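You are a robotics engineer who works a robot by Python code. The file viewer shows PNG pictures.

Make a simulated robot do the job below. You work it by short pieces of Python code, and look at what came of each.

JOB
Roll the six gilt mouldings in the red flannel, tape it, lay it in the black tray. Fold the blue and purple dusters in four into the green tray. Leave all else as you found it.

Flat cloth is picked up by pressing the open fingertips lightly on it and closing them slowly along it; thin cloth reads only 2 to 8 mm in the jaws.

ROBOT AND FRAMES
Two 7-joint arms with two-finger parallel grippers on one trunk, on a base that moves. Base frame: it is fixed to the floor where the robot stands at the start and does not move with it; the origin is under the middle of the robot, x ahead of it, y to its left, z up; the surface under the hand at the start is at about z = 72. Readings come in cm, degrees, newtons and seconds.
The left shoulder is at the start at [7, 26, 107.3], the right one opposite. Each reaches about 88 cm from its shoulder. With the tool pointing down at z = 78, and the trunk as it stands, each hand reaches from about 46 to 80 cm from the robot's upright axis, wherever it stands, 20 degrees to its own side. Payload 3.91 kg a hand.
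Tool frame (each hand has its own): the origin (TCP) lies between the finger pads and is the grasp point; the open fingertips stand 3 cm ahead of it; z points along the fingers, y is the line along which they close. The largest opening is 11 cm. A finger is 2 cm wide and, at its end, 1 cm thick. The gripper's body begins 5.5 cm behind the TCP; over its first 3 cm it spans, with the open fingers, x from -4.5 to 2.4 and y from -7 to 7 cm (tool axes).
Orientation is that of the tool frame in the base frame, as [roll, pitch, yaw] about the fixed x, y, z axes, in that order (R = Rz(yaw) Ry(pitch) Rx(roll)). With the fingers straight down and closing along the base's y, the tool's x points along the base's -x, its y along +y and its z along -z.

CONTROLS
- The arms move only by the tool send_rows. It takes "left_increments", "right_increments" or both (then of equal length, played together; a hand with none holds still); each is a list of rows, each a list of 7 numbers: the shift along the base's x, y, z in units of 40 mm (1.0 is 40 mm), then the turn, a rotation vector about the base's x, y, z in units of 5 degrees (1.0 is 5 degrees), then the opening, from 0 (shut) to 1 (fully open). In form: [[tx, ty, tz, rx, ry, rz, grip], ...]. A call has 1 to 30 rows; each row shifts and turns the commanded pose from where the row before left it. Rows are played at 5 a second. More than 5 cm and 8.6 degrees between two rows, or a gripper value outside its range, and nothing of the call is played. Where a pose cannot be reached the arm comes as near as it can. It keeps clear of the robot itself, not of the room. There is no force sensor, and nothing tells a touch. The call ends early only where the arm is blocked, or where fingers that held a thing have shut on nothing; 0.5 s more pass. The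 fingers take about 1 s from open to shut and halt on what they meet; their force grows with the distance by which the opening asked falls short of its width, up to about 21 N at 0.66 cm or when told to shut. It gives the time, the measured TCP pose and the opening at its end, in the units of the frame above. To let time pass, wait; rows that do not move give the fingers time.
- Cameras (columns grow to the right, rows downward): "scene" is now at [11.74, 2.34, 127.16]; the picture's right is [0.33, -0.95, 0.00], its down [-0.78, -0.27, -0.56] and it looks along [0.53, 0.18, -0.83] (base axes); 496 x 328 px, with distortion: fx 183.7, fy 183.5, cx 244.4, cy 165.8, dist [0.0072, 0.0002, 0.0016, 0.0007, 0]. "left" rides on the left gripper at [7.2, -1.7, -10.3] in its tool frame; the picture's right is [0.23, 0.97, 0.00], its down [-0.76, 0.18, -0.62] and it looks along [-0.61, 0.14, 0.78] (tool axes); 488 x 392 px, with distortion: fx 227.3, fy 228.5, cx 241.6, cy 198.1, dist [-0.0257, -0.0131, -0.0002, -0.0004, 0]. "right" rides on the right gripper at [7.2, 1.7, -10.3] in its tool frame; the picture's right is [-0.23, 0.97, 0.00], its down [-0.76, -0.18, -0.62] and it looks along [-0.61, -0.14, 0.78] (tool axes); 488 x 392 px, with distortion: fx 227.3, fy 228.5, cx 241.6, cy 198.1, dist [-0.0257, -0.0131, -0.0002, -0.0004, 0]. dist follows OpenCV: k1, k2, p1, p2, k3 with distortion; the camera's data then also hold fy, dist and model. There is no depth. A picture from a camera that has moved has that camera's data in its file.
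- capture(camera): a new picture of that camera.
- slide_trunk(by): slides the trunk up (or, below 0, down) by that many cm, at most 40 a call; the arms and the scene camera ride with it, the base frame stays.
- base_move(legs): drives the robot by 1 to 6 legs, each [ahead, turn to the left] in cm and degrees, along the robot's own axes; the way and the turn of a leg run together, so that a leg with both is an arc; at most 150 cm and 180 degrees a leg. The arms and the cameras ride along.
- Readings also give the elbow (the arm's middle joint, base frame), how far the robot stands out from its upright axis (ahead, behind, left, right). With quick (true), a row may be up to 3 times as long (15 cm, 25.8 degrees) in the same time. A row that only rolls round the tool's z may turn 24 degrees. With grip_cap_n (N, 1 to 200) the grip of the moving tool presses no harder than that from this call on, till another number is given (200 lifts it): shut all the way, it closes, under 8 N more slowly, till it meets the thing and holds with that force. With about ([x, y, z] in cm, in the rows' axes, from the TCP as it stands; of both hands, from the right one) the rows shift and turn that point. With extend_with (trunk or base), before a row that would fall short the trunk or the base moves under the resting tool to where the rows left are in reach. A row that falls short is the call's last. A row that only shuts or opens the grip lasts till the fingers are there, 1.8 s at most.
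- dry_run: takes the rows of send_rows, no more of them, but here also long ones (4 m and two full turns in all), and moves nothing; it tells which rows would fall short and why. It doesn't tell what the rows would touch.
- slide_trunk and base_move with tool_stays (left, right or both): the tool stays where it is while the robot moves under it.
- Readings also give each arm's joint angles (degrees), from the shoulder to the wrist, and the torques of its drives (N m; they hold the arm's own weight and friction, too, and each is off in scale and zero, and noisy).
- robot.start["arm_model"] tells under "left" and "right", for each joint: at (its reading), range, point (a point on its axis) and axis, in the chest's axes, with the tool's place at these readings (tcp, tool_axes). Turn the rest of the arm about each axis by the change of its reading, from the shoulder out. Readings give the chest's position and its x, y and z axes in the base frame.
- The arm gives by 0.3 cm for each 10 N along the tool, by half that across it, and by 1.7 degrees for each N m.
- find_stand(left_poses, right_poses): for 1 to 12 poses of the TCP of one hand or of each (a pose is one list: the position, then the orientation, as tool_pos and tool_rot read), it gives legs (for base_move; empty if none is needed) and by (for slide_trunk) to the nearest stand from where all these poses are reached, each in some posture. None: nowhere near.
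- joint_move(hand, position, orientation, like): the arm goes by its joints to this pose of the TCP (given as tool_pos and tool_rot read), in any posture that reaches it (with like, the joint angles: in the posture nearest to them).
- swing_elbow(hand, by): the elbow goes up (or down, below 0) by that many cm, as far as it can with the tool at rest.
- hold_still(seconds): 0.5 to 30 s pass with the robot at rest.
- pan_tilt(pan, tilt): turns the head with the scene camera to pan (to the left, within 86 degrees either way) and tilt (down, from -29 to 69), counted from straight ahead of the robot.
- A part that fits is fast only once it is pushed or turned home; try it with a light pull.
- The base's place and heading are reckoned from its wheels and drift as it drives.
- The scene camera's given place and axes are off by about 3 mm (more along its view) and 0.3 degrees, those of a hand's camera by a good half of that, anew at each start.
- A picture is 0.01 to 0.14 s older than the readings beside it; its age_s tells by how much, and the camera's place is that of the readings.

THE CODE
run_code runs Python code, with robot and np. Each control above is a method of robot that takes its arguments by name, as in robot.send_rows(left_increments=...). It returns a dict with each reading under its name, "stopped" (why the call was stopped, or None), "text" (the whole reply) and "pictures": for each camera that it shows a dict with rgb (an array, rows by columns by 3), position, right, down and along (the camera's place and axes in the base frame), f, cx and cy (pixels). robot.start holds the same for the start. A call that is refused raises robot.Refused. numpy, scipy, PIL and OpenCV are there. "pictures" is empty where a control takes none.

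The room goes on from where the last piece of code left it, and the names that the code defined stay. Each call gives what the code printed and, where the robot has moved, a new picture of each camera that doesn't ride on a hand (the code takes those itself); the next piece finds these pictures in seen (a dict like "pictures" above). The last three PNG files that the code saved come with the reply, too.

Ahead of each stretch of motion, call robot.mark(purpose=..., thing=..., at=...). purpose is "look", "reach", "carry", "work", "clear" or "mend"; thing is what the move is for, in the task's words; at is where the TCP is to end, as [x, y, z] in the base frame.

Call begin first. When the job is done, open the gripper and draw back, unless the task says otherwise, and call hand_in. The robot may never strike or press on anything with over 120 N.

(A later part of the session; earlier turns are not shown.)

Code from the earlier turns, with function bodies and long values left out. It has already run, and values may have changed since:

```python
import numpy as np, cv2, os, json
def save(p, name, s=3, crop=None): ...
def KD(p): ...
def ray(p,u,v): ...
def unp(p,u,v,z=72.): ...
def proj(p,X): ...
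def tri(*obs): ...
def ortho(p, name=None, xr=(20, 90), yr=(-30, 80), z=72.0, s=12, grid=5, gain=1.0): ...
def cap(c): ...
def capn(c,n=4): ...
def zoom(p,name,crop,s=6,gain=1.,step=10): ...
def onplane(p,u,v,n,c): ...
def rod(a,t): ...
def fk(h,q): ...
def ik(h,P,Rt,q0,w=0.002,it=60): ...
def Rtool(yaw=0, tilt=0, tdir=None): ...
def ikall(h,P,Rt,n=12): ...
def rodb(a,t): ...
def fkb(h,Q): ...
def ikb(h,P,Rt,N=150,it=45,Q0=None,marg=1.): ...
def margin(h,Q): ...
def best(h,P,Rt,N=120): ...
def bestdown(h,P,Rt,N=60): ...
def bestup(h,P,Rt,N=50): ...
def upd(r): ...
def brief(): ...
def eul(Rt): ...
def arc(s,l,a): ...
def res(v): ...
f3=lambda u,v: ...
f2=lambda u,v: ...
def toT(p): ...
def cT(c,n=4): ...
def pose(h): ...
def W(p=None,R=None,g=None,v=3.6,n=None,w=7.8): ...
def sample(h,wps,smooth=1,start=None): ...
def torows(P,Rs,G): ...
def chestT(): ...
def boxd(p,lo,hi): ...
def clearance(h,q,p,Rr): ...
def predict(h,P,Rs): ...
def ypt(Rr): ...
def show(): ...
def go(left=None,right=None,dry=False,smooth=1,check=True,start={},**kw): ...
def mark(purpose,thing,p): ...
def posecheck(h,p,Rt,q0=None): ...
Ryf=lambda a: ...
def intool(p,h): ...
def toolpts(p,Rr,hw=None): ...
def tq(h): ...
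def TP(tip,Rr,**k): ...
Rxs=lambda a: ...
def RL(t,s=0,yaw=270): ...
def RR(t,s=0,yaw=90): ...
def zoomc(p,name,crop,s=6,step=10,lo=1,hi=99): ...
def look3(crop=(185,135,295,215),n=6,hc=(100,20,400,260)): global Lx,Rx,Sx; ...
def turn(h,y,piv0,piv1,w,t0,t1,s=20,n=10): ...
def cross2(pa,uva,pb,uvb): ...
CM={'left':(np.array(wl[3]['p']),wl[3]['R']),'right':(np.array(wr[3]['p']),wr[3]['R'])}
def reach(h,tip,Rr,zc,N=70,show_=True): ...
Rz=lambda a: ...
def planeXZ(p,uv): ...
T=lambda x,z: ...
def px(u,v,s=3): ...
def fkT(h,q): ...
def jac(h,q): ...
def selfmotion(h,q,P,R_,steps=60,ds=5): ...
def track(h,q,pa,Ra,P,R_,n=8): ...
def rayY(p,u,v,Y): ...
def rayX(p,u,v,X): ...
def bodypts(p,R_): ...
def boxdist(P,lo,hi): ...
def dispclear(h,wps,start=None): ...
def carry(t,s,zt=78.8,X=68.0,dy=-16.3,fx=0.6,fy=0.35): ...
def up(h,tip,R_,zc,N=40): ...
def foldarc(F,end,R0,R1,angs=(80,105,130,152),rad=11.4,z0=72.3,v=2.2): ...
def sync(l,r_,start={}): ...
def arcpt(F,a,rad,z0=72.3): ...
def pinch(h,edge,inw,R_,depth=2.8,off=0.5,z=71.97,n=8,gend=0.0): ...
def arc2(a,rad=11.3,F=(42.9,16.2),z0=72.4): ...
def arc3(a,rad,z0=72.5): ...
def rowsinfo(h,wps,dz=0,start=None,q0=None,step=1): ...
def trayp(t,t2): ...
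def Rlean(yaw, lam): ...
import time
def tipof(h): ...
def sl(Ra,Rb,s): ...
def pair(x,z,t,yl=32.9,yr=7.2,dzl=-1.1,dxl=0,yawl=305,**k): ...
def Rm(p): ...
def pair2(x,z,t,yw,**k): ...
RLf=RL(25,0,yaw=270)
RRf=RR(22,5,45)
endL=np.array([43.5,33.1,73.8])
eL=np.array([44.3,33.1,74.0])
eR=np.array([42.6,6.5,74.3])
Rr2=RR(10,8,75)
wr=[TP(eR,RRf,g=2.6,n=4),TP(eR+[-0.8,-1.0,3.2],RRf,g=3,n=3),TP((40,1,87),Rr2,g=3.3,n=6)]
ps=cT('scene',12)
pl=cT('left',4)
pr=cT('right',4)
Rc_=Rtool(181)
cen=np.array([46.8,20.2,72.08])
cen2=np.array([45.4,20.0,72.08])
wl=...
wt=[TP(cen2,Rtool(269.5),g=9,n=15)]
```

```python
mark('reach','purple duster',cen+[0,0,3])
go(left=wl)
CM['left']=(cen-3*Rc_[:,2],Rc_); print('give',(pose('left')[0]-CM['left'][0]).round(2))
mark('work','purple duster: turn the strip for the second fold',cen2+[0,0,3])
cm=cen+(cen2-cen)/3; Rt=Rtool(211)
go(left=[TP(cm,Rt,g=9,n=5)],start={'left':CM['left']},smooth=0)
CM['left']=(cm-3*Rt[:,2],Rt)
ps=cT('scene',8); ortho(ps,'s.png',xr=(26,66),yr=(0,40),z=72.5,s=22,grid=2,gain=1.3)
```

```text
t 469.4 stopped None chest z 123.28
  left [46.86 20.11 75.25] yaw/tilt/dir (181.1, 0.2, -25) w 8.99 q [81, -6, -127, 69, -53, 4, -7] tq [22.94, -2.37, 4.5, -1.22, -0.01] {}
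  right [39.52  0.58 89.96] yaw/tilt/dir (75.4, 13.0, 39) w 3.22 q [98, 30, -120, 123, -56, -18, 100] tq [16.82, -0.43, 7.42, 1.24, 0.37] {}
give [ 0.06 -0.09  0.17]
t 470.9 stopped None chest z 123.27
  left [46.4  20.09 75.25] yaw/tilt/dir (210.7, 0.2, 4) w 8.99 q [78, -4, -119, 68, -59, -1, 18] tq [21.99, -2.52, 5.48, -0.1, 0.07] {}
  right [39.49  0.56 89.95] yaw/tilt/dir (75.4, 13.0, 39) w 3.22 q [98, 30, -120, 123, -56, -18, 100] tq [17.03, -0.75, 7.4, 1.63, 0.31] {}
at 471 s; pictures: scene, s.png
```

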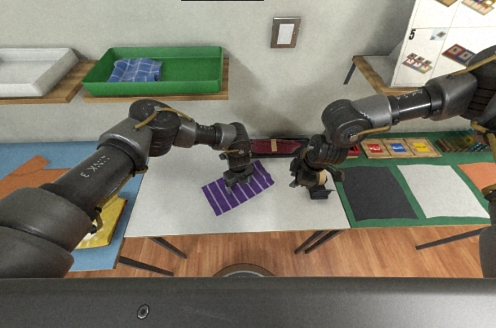

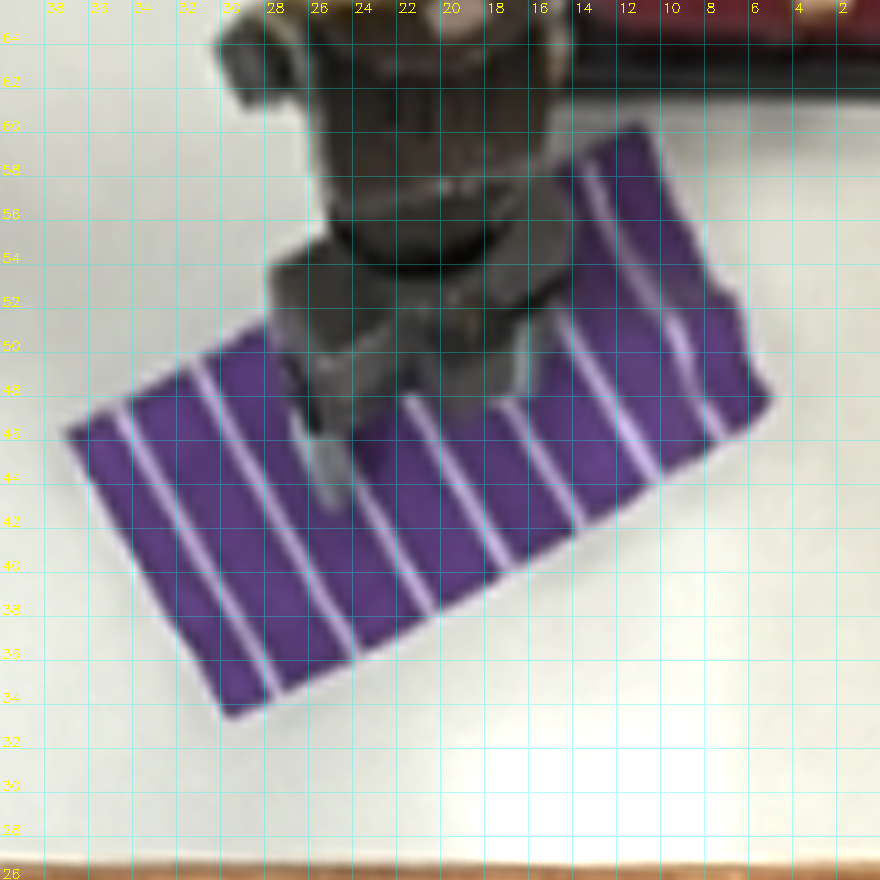

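```python
cen2=np.array([45.2,20.0,72.08]); Rt2=Rtool(269.5)
go(left=[TP((44.7,20.05,72.08),Rtool(238),g=9,n=5),TP(cen2,Rt2,g=9,n=6)],start={'left':CM['left']},smooth=1,check=False)
CM['left']=(cen2-3*Rt2[:,2],Rt2)
RbL=RL(0,12,yaw=270); RbR=RR(0,12,90)
wl=[TP(cen2+[0,0.3,2.5],Rt2,g=9,v=1.5),TP((38,24.5,78.5),RL(0,8,yaw=270),g=6,v=3),TP((32.5,26.3,77.5),RbL,g=3.6,v=2.4)]
wr=[TP((39,2.5,86),RR(8,8,78),g=3.3),TP((35,8,81.5),RR(3,11,86),g=3.4,v=3),TP((32.5,14.2,77.5),RbR,g=3.6,v=2.4)]
wl,wr=sync(wl,wr,start={'left':CM['left']})
go(wl,wr,dry=True,start={'left':CM['left']})
ps=cT('scene',8); ortho(ps,'s.png',xr=(26,66),yr=(0,40),z=72.5,s=22,grid=2,gain=1.3)
```

```text
rows {'left': 10, 'right': 10}
 pred left err 0.0 margin 12 {'shelfL': 4.4, 'tray': 7.1} q [70, 21, -101, 116, -69, -26, 92]
 pred right err 0.0 margin 20 {} q [83, 11, -120, 113, -51, -20, 94]
every row is in reach
at 474 s; pictures: scene, s.png
```

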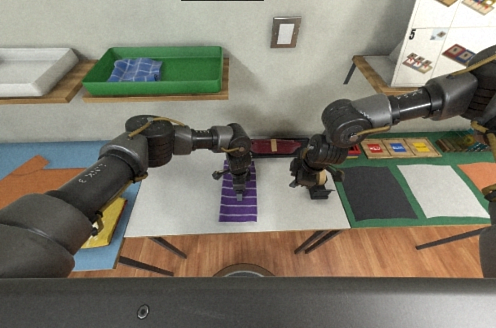

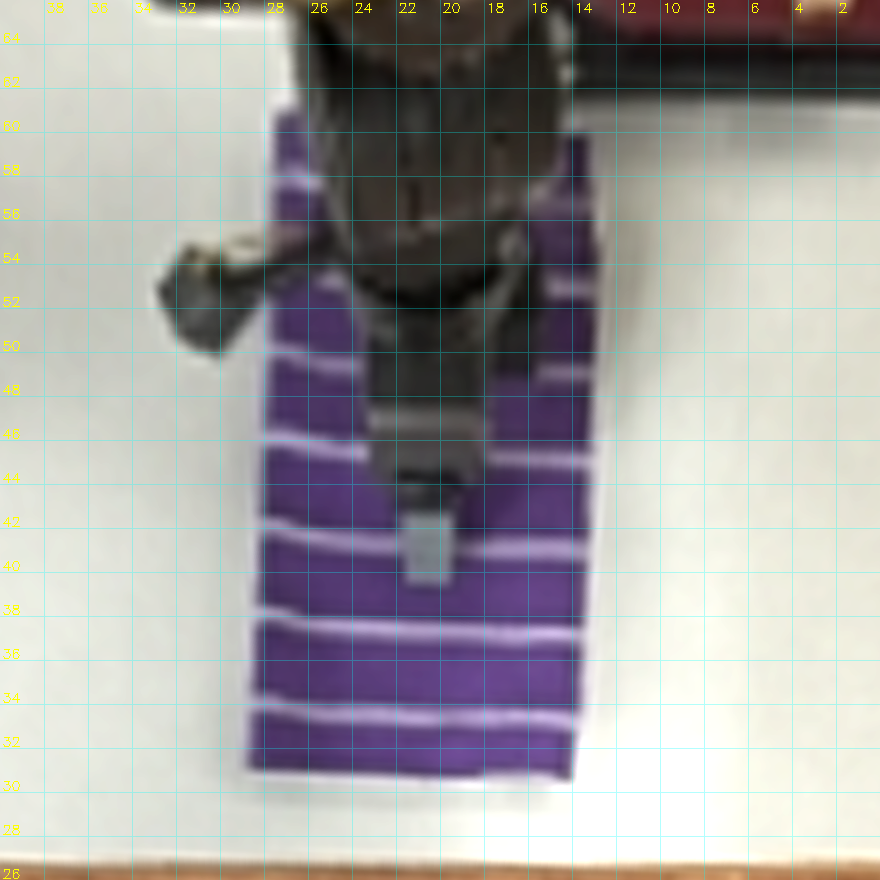

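```python
wl=[TP(cen2+[0,0.3,2.5],Rt2,g=9,v=1.5),TP((38,25,78.5),RL(0,8,yaw=270),g=6,v=3),TP((32.2,26.9,76.5),RbL,g=3.6,v=2.4)]
wr=[TP((39,2.5,86),RR(8,8,78),g=3.3),TP((35,8.5,81.5),RR(3,11,86),g=3.4,v=3),TP((32.2,15.0,76.5),RbR,g=3.6,v=2.4)]
wl,wr=sync(wl,wr,start={'left':CM['left']})
mark('reach','purple duster: both corners of the near end',(32.2,27.5,79.4))
go(wl,wr,start={'left':CM['left']})
pl=cT('left',6); ortho(pl,'l.png',xr=(26,46),yr=(10,34),z=72.4,s=40,grid=1,gain=1.6)
pr=cT('right',6); ortho(pr,'r.png',xr=(26,46),yr=(10,34),z=72.4,s=40,grid=1,gain=1.3)
zoom(pr,'r2.png',(60,20,340,240),4,1.5,20)
```

```text
t 476.0 stopped None chest z 123.29
  left [32.2  27.5  79.45] yaw/tilt/dir (270.0, 12.0, -90) w 3.59 q [68, 22, -102, 116, -68, -27, 90] tq [19.13, -0.65, 6.46, 2.38, 0.33] {}
  right [32.25 14.43 79.47] yaw/tilt/dir (90.2, 11.7, 92) w 3.51 q [81, 10, -120, 111, -51, -20, 93] tq [17.06, -0.41, 7.96, 3.04, 0.52] {}
at 476 s; pictures: scene, l.png, r.png, r2.png
```

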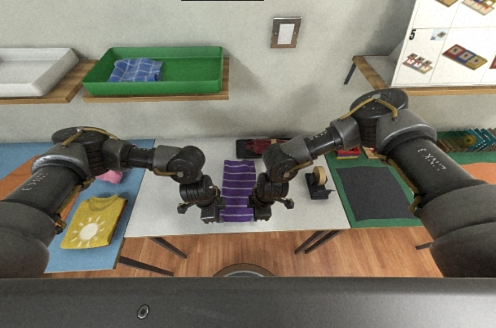

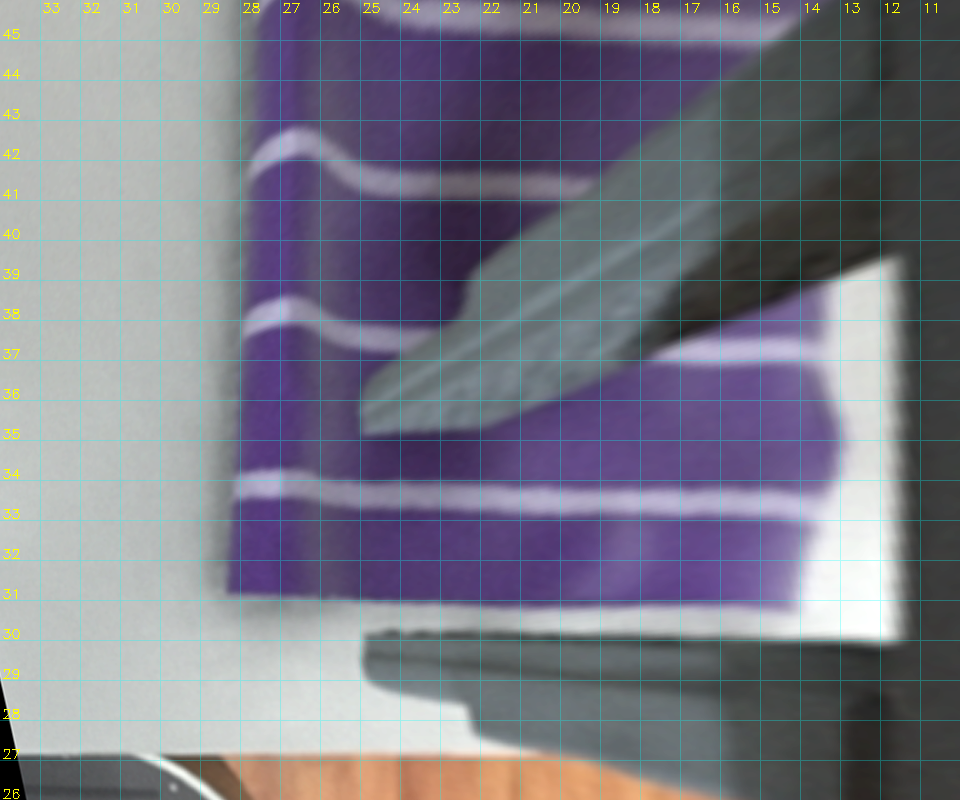

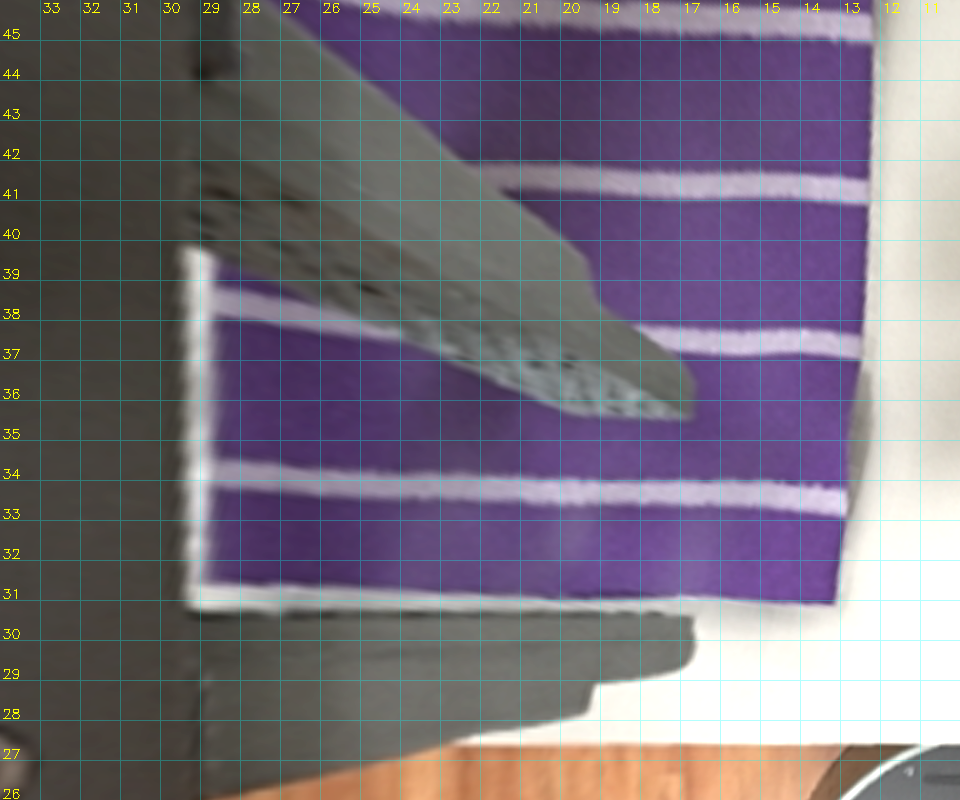

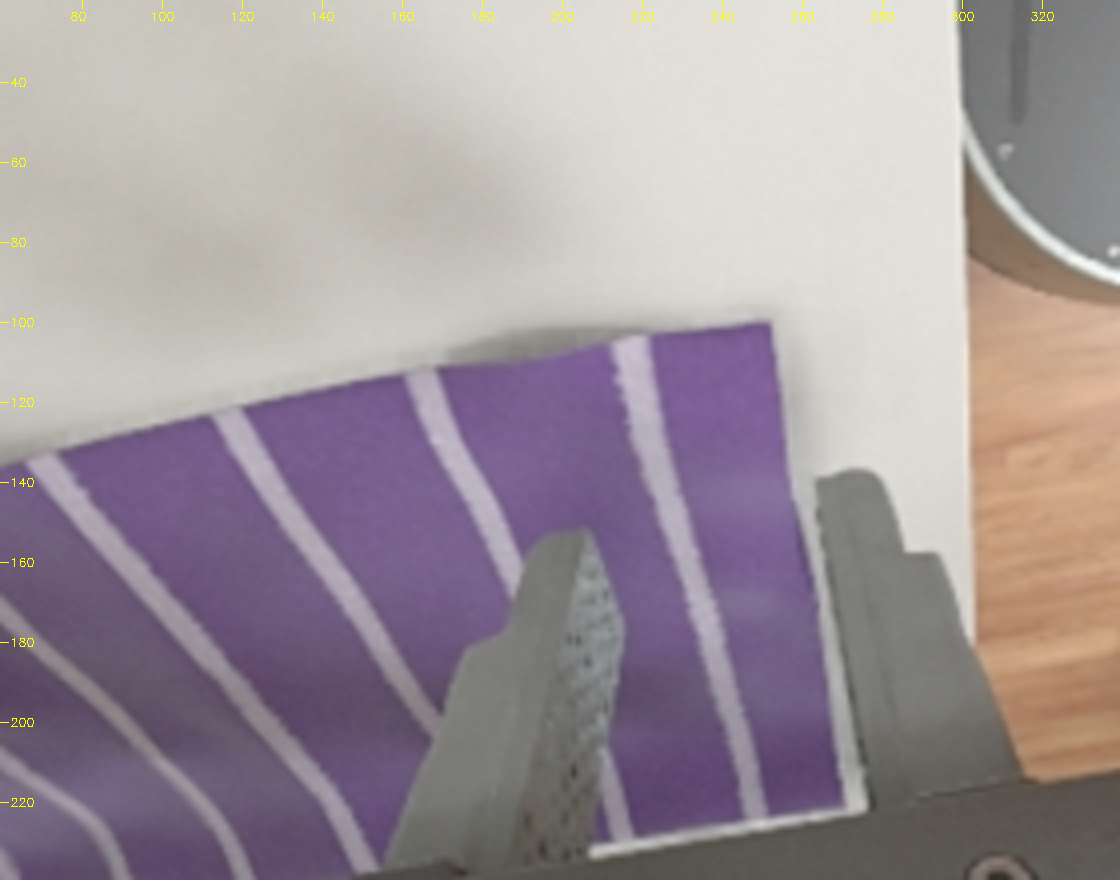

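```python
dep,off,zp=3.2,0.55,72.10
g=dep+off
eL=np.array([31.1,26.6,zp]); eR=np.array([30.9,16.3,zp]); ex=np.array([1.,0,0])
cL=eL+ex*(dep-g/2); cR=eR+ex*(dep-g/2)
wl=[TP(cL+[0,0,1.6],RbL,g=g,v=2),TP(cL,RbL,g=g,v=0.6)]; wr=[TP(cR+[0,0,1.6],RbR,g=g,v=2),TP(cR,RbR,g=g,v=0.6)]
wl,wr=sync(wl,wr)
go(wl,wr,smooth=0,dry=True)
go(wl,wr,smooth=0)
CM['left']=(cL-3*RbL[:,2],RbL); CM['right']=(cR-3*RbR[:,2],RbR)
print('give',(pose('left')[0]-CM['left'][0]).round(2),(pose('right')[0]-CM['right'][0]).round(2))
c1L=eL+ex*(dep-0.25); c1R=eR+ex*(dep-0.25)
wl=[TP(c1L,RbL,g=0.5,n=9),TP(c1L,RbL,g=0,n=2)]; wr=[TP(c1R,RbR,g=0.5,n=9),TP(c1R,RbR,g=0,n=2)]
go(wl,wr,smooth=0,start=dict(CM))
CM['left']=(c1L-3*RbL[:,2],RbL); CM['right']=(c1R-3*RbR[:,2],RbR)
pl=cT('left',6); zoom(pl,'l.png',(160,70,360,230),5,1.8,20)
pr=cT('right',6); zoom(pr,'r.png',(120,60,320,230),5,1.5,20)
ps=cT('scene',8); zoom(ps,'s.png',(205,150,275,230),10,1.5,5)
```

```text
rows {'left': 5, 'right': 5}
 pred left err 0.0 margin 16 {'table': 7.9} q [64, 22, -103, 109, -62, -29, 81]
 pred right err 0.0 margin 25 {'table': 7.9} q [76, 7, -122, 104, -47, -22, 88]
every row is in reach
t 477.7 stopped None chest z 123.29
  left [32.4  27.16 75.3 ] yaw/tilt/dir (269.9, 12.0, -89) w 3.89 q [64, 22, -103, 109, -63, -30, 82] tq [17.17, -0.46, 5.04, 2.11, 0.16] {}
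  right [32.22 15.64 75.32] yaw/tilt/dir (89.7, 12.2, 87) w 3.81 q [76, 8, -121, 105, -48, -22, 88] tq [14.03, -1.24, 5.42, 2.19, 0.24] {}
give [-0.03 -0.06  0.27] [-0.   -0.03  0.29]
t 480.7 stopped None chest z 123.35
  left [34.09 27.18 75.31] yaw/tilt/dir (269.8, 11.9, -89) w 0.33 q [65, 22, -103, 106, -61, -27, 79] tq [17.87, 0.51, 5.61, 1.78, 0.13] {}
  right [33.78 15.67 75.34] yaw/tilt/dir (89.8, 12.3, 90) w 0.7 q [77, 8, -121, 102, -47, -19, 86] tq [15.28, -0.43, 5.27, 1.51, -0.18] {}
at 481 s; pictures: scene, l.png, r.png, s.png
```

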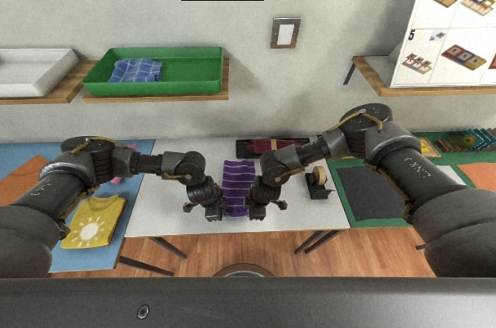

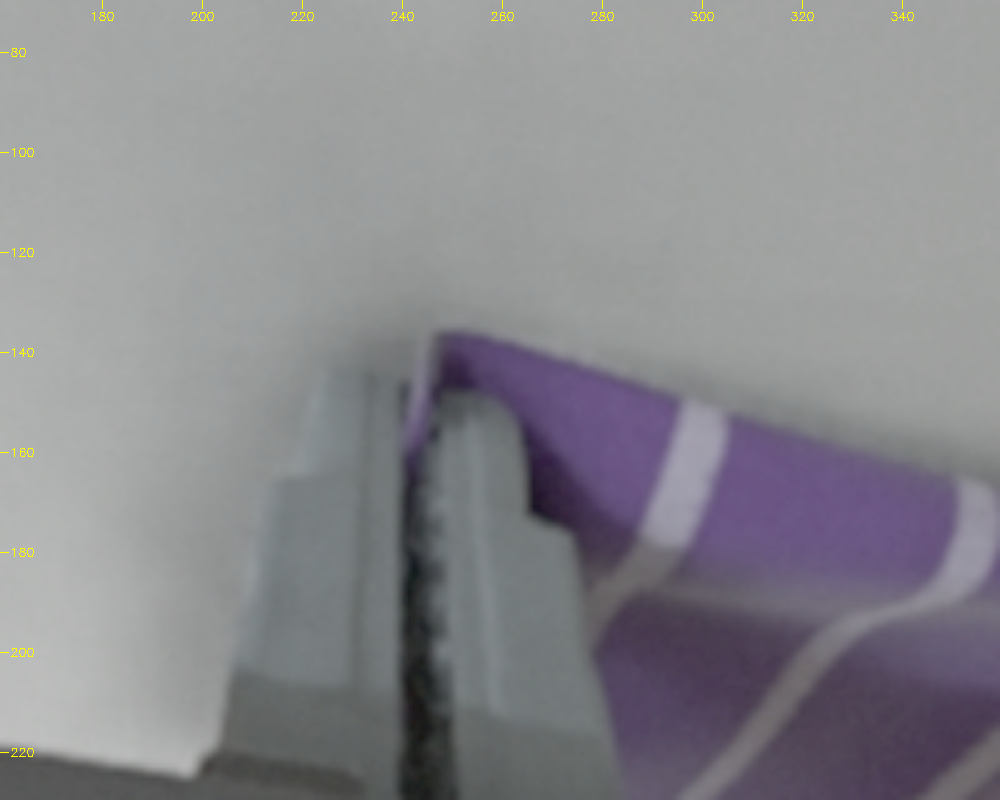

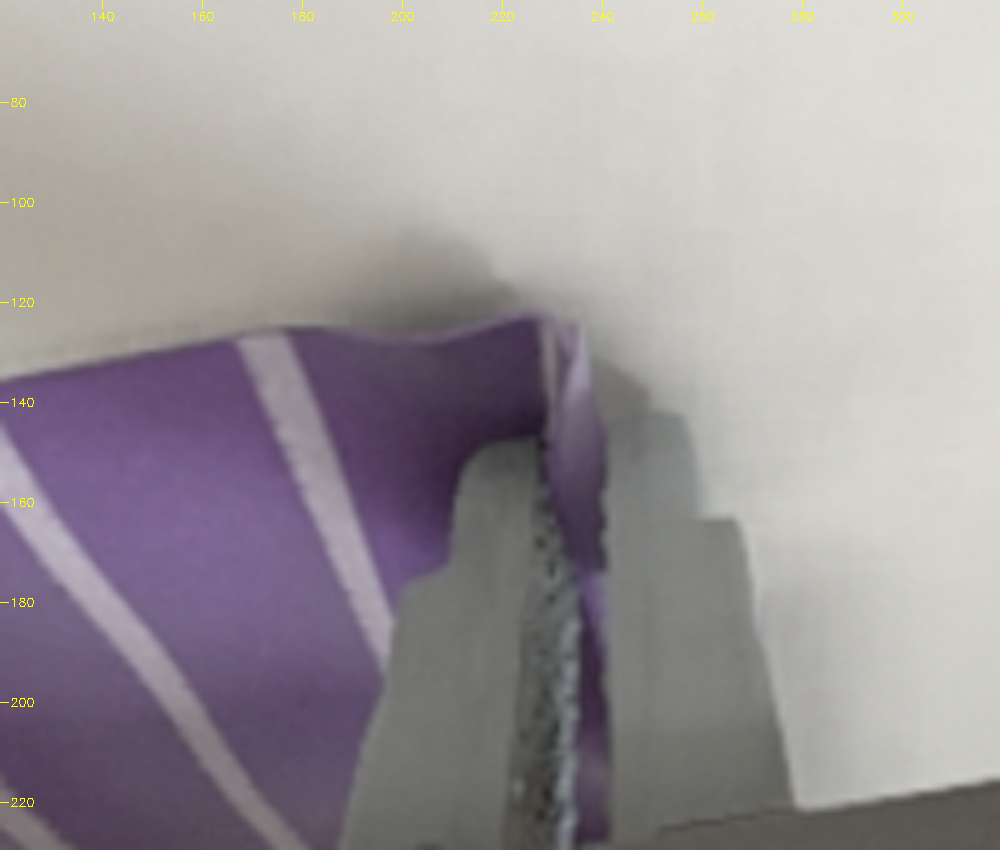

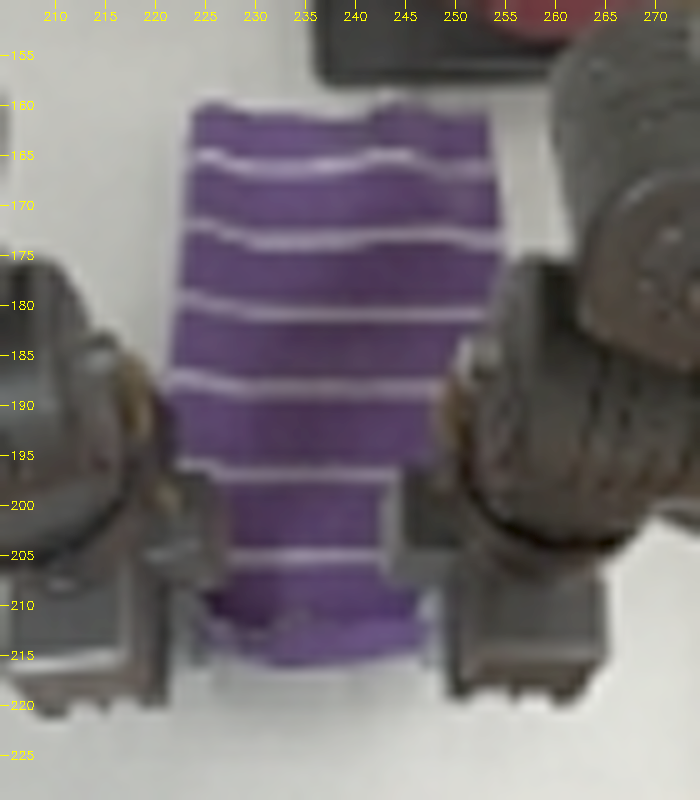

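```python
def pair3(x,z,t,yl=26.6,yr=16.3,s=12,**k): return TP((x+0.1,yl,z),RL(t,s,yaw=270),**k),TP((x-0.1,yr,z),RR(t,s,90),**k)
pts=[(34.6,76,1,1.3),(36.5,85,4,2.2),(39,95,7,2.4),(39.5,101.5,9,2.0)]
wl=[];wr=[]
for x,z,t,v in pts:
    a,b=pair3(x,z,t,v=v); wl.append(a); wr.append(b)
wl,wr=sync(wl,wr,start=dict(CM))
go(wl,wr,dry=True,start=dict(CM))
```

```text
rows {'left': 18, 'right': 18}
 pred left err 0.0 margin 3 {'table': 7.9} q [100, 22, -87, 127, -81, -1, 107]
 pred right err 0.0 margin 21 {'table': 7.9} q [112, 12, -104, 120, -63, 2, 107]
every row is in reach
at 481 s; pictures: scene
```

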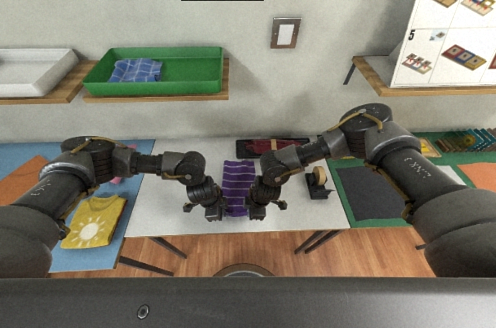

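```python
mark('work','purple duster: lift the strip for the second fold',(39.2,27.2,104.4))
go(wl[:2],wr[:2],start=dict(CM))
ps=cT('scene',8); zoom(ps,'s.png',(200,150,280,230),10,1.6,5)
pl=cT('left',4); zoom(pl,'l.png',(160,20,420,240),4,1.8,20)
pr=cT('right',4); zoom(pr,'r.png',(60,20,320,240),4,1.5,20)
```

```text
t 483.0 stopped None chest z 123.2
  left [36.5  27.24 87.95] yaw/tilt/dir (269.8, 12.5, -73) w 0.33 q [82, 21, -101, 121, -70, -19, 98] tq [20.74, -0.9, 6.94, 1.07, 0.05] {}
  right [36.25 15.69 87.89] yaw/tilt/dir (90.2, 12.7, 72) w 0.52 q [92, 9, -114, 115, -56, -14, 100] tq [17.12, -0.33, 7.49, 1.64, 0.15] {}
at 483 s; pictures: scene, s.png, l.png, r.png
```

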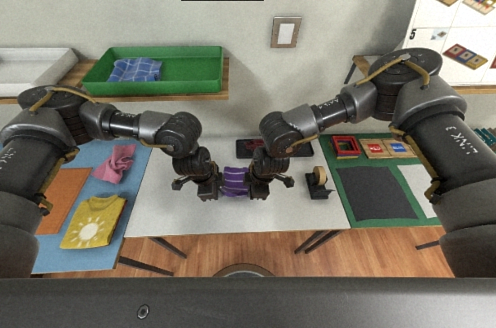

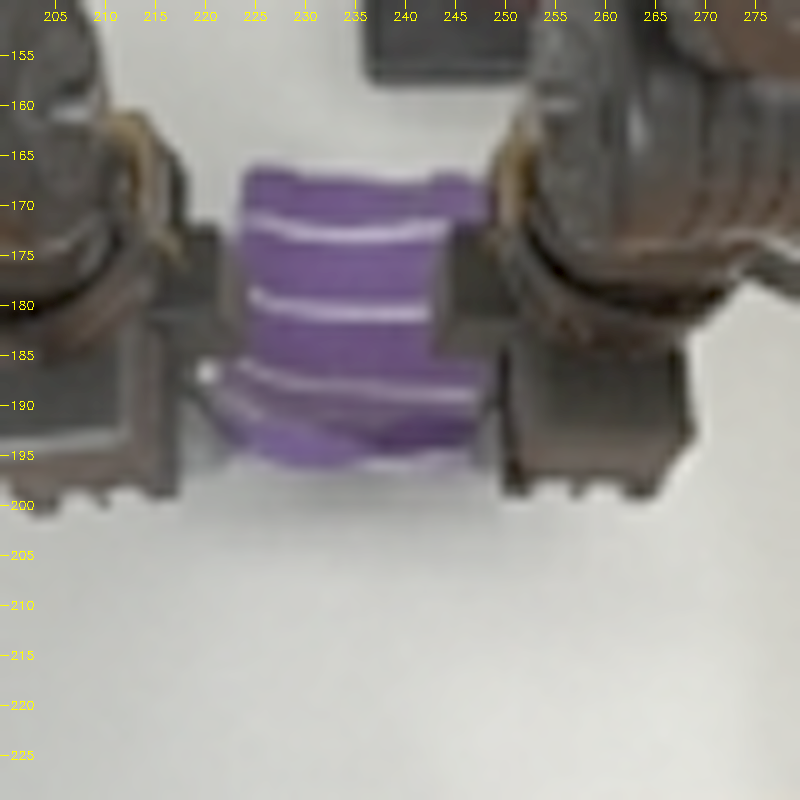

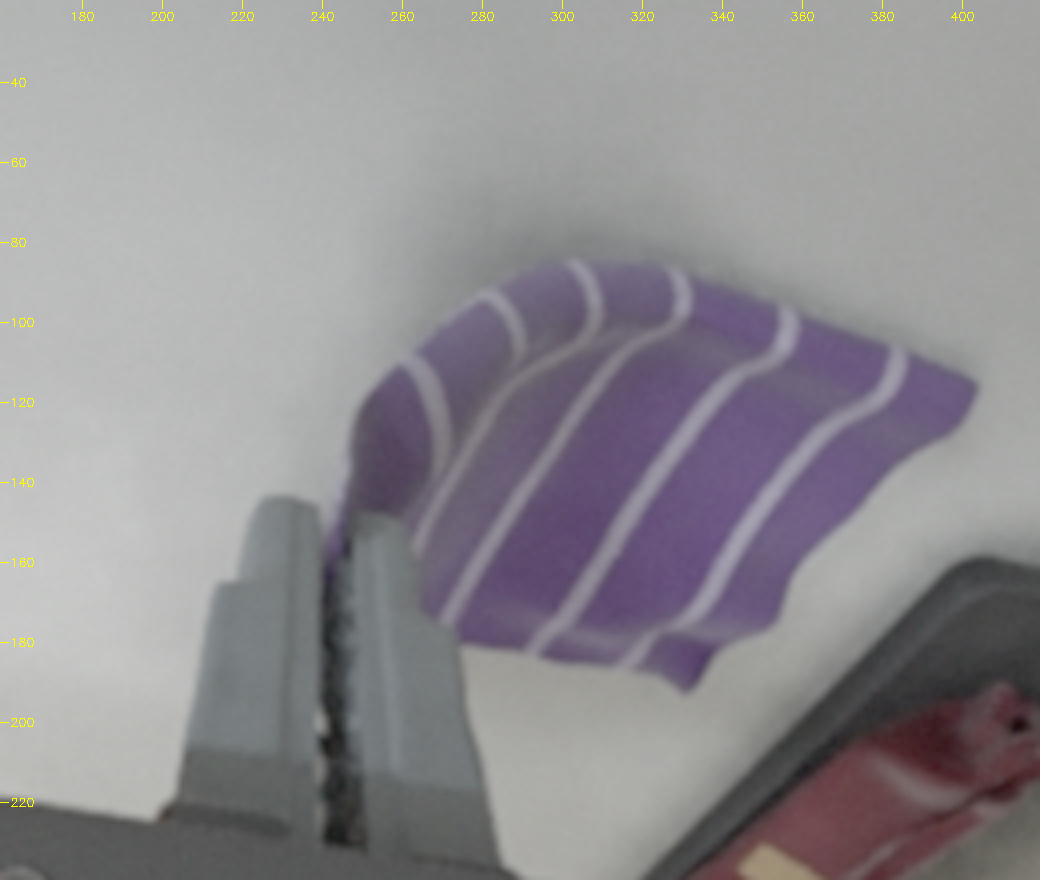

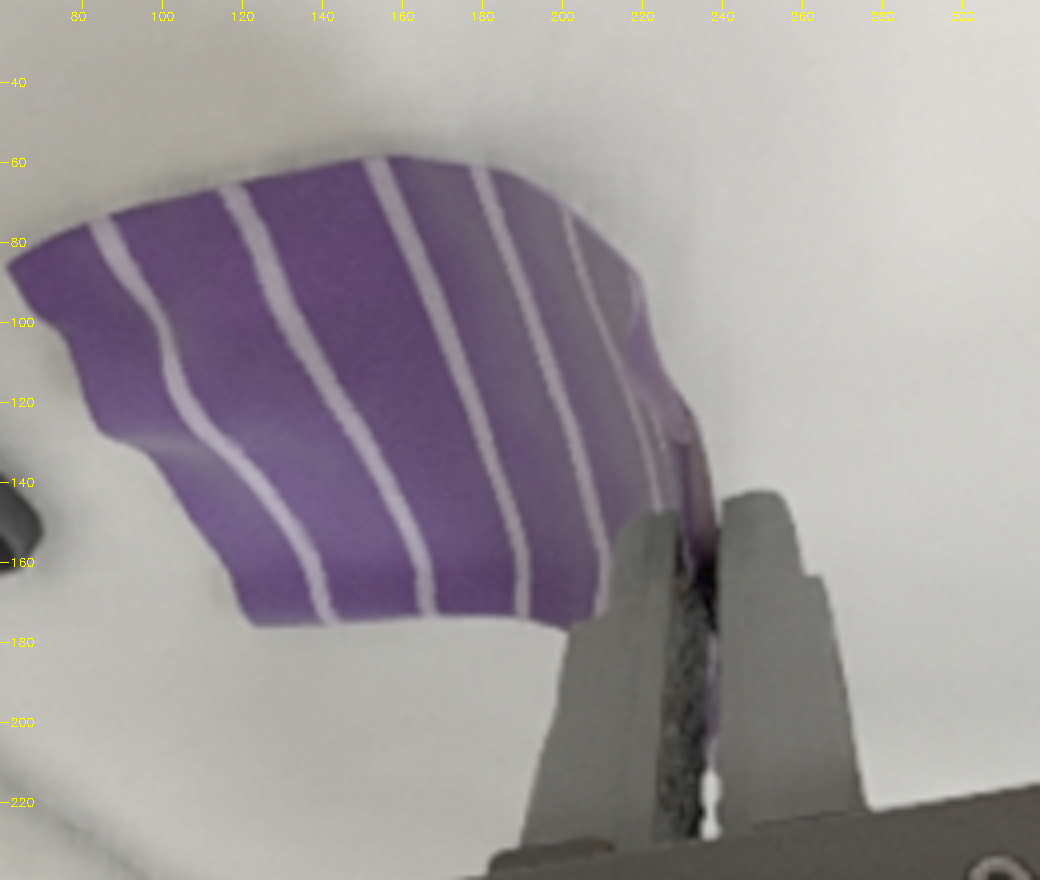

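```python
go(wl[2:],wr[2:])
time.sleep(1.0)
ps=cT('scene',8); zoom(ps,'s.png',(200,140,280,220),11,1.7,5)
pl=cT('left',4); zoom(pl,'l.png',(170,10,330,220),5,1.9,20)
pr=cT('right',4); zoom(pr,'r.png',(160,10,320,220),5,1.6,20)
```

```text
t 485.4 stopped None chest z 123.25
  left [ 39.15  27.16 104.43] yaw/tilt/dir (269.0, 15.0, -53) w 0.33 q [108, 22, -98, 128, -70, 0, 108] tq [20.71, -0.03, 7.25, -1.58, -0.07] {}
  right [ 38.91  15.59 104.43] yaw/tilt/dir (91.2, 15.1, 54) w 0.52 q [112, 12, -103, 121, -63, 2, 106] tq [16.58, 1.28, 7.69, -0.9, 0.2] {}
at 488 s; pictures: scene, s.png, l.png, r.png
```

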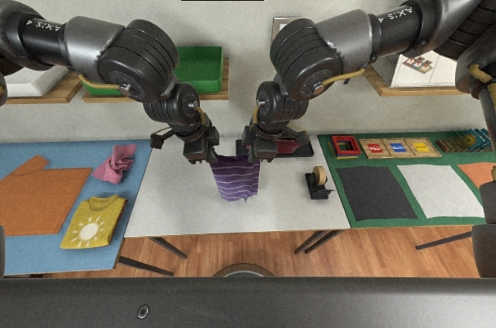

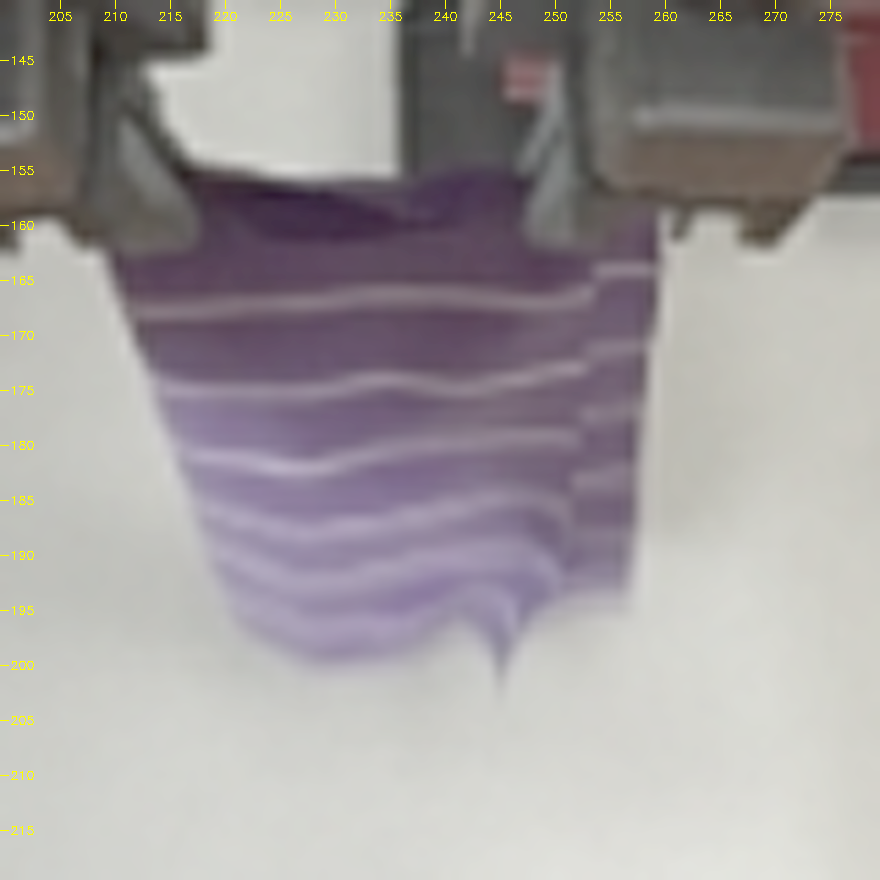

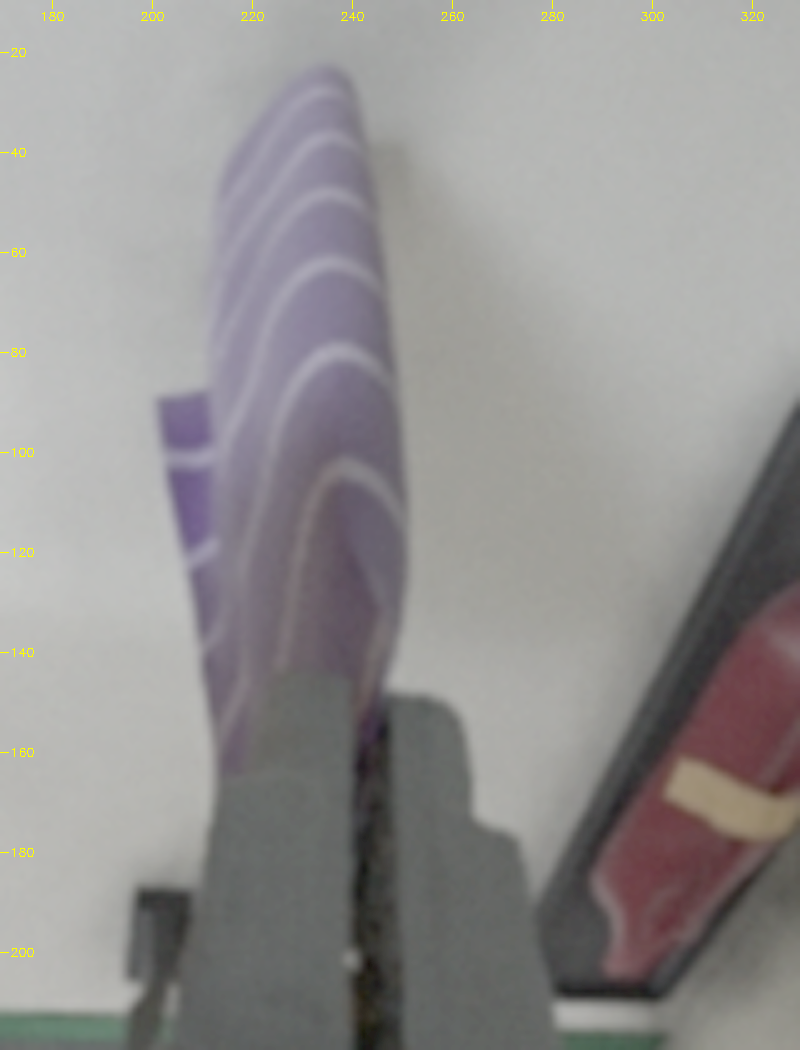

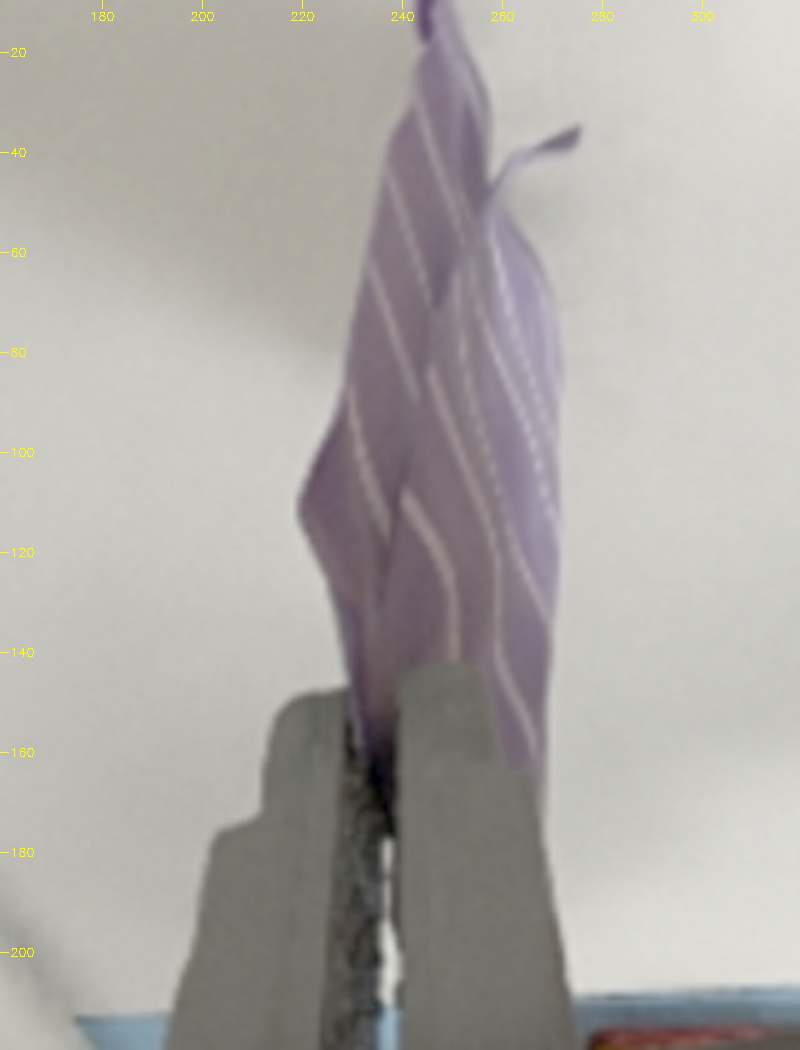

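```python
pts=[(39.8,98.8,10,1.6),(43,95.3,16,1.9),(50.5,88.5,27,1.9),(57,83.2,36,1.9)]
wl=[];wr=[]
for x,z,t,v in pts:
    a,b=pair3(x,z,t,v=v); wl.append(a); wr.append(b)
wl,wr=sync(wl,wr)
go(wl,wr,dry=True)
```

```text
rows {'left': 16, 'right': 16}
 pred left err 0.0 margin 13 {'shelfL': 3.8, 'tray': 5.7} q [82, 21, -112, 98, -41, -41, 63]
 pred right err 0.0 margin 21 {} q [88, 8, -121, 92, -38, -36, 70]
every row is in reach
at 489 s; pictures: scene
```

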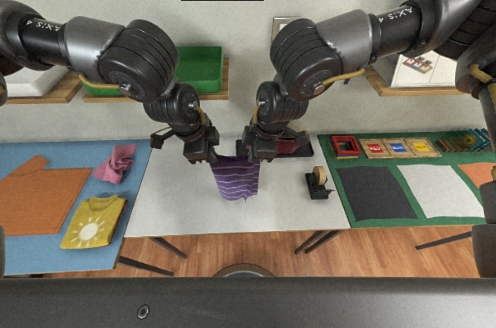

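```python
mark('work','purple duster: lay the lower half for the second fold',(55.3,27.2,85.6))
go(wl,wr)
ps=cT('scene',16); zoom(ps,'s.png',(205,140,275,215),13,1.5,5)
ortho(ps,'o.png',xr=(34,62),yr=(8,34),z=72.5,s=32,grid=2,gain=1.3)
pr=cT('right',4); zoom(pr,'r.png',(200,0,488,240),3,1.4,20)
pl=cT('left',4)
```

```text
t 492.3 stopped None chest z 123.34
  left [55.43 27.28 85.51] yaw/tilt/dir (265.9, 37.8, -20) w 0.33 q [82, 21, -112, 98, -41, -41, 62] tq [23.86, 0.46, 7.18, 1.03, 0.46] {'shelfL': 3.8}
  right [55.23 15.69 85.47] yaw/tilt/dir (94.0, 37.6, 20) w 0.48 q [87, 8, -121, 91, -38, -36, 70] tq [20.04, -0.31, 7.68, 0.42, 0.57] {}
at 492 s; pictures: scene, s.png, o.png, r.png
```

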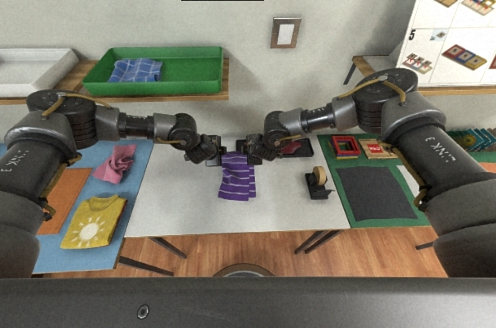

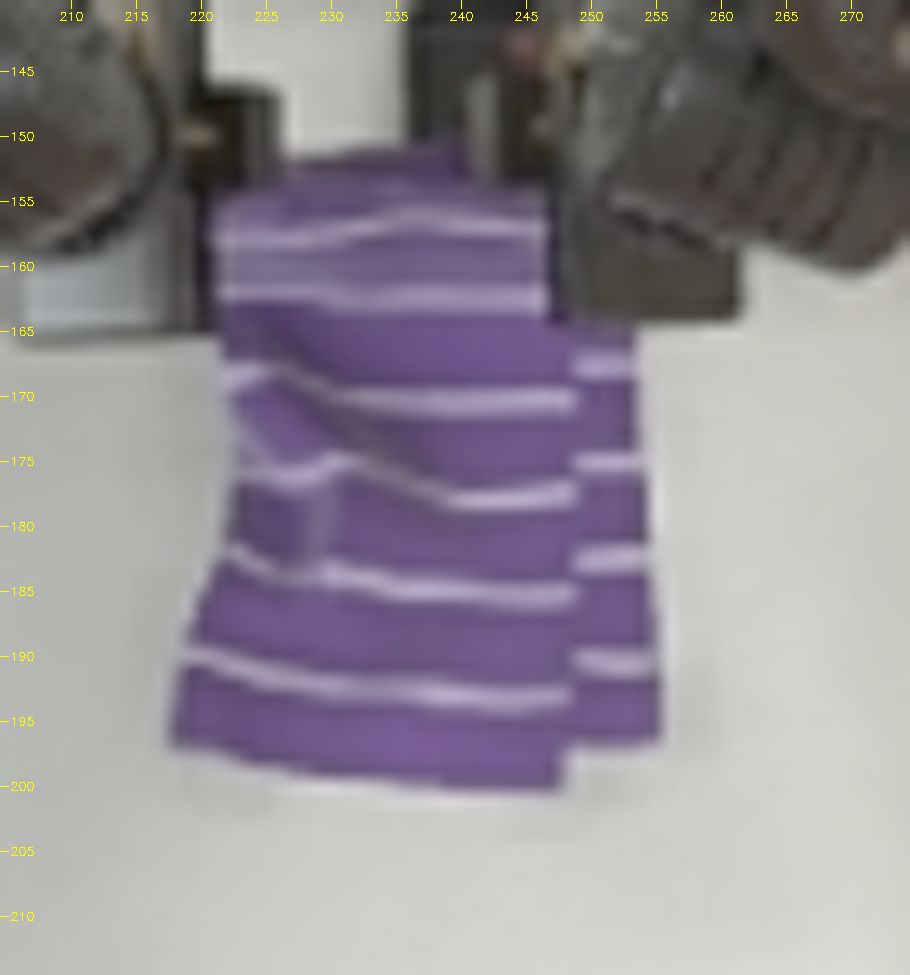

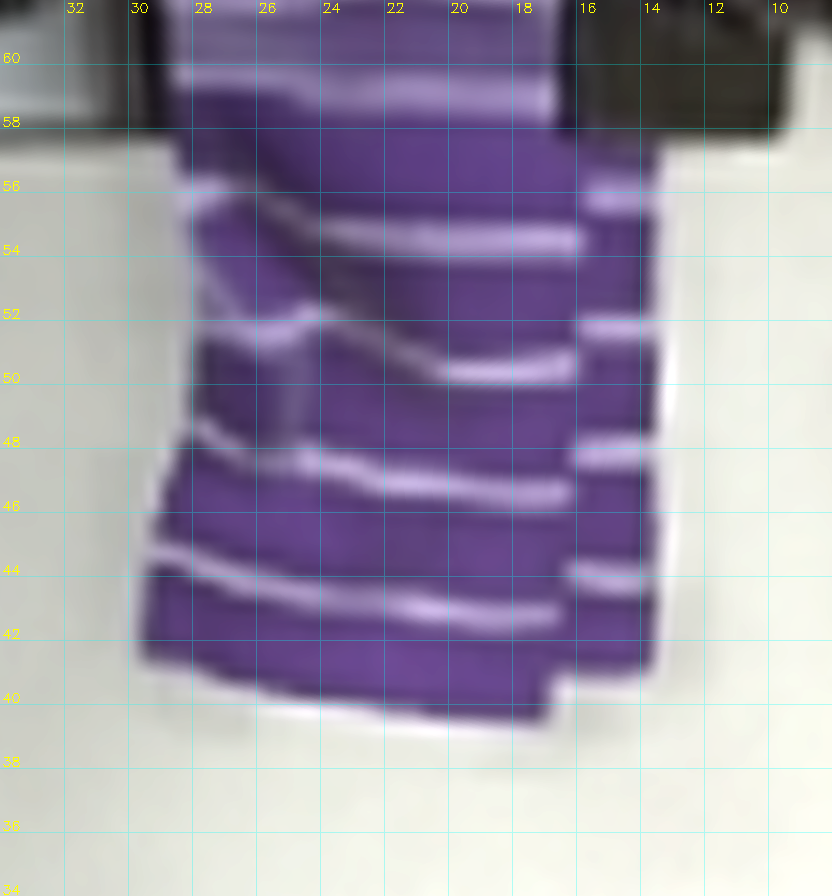

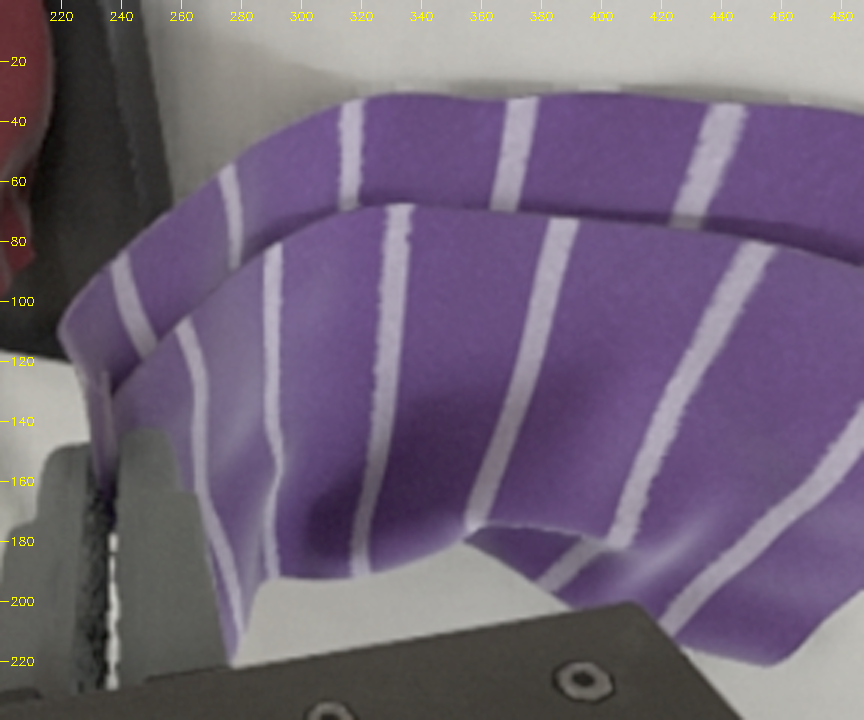

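```python
pl=cT('left',8); zoom(pl,'l.png',(0,0,300,240),3,1.8,20)
ortho(pl,'o.png',xr=(38,62),yr=(10,34),z=72.6,s=36,grid=1,gain=1.6)
print(pl['position'])
```

```text
[49.04 36.52 91.45]
at 492 s; pictures: l.png, o.png
```

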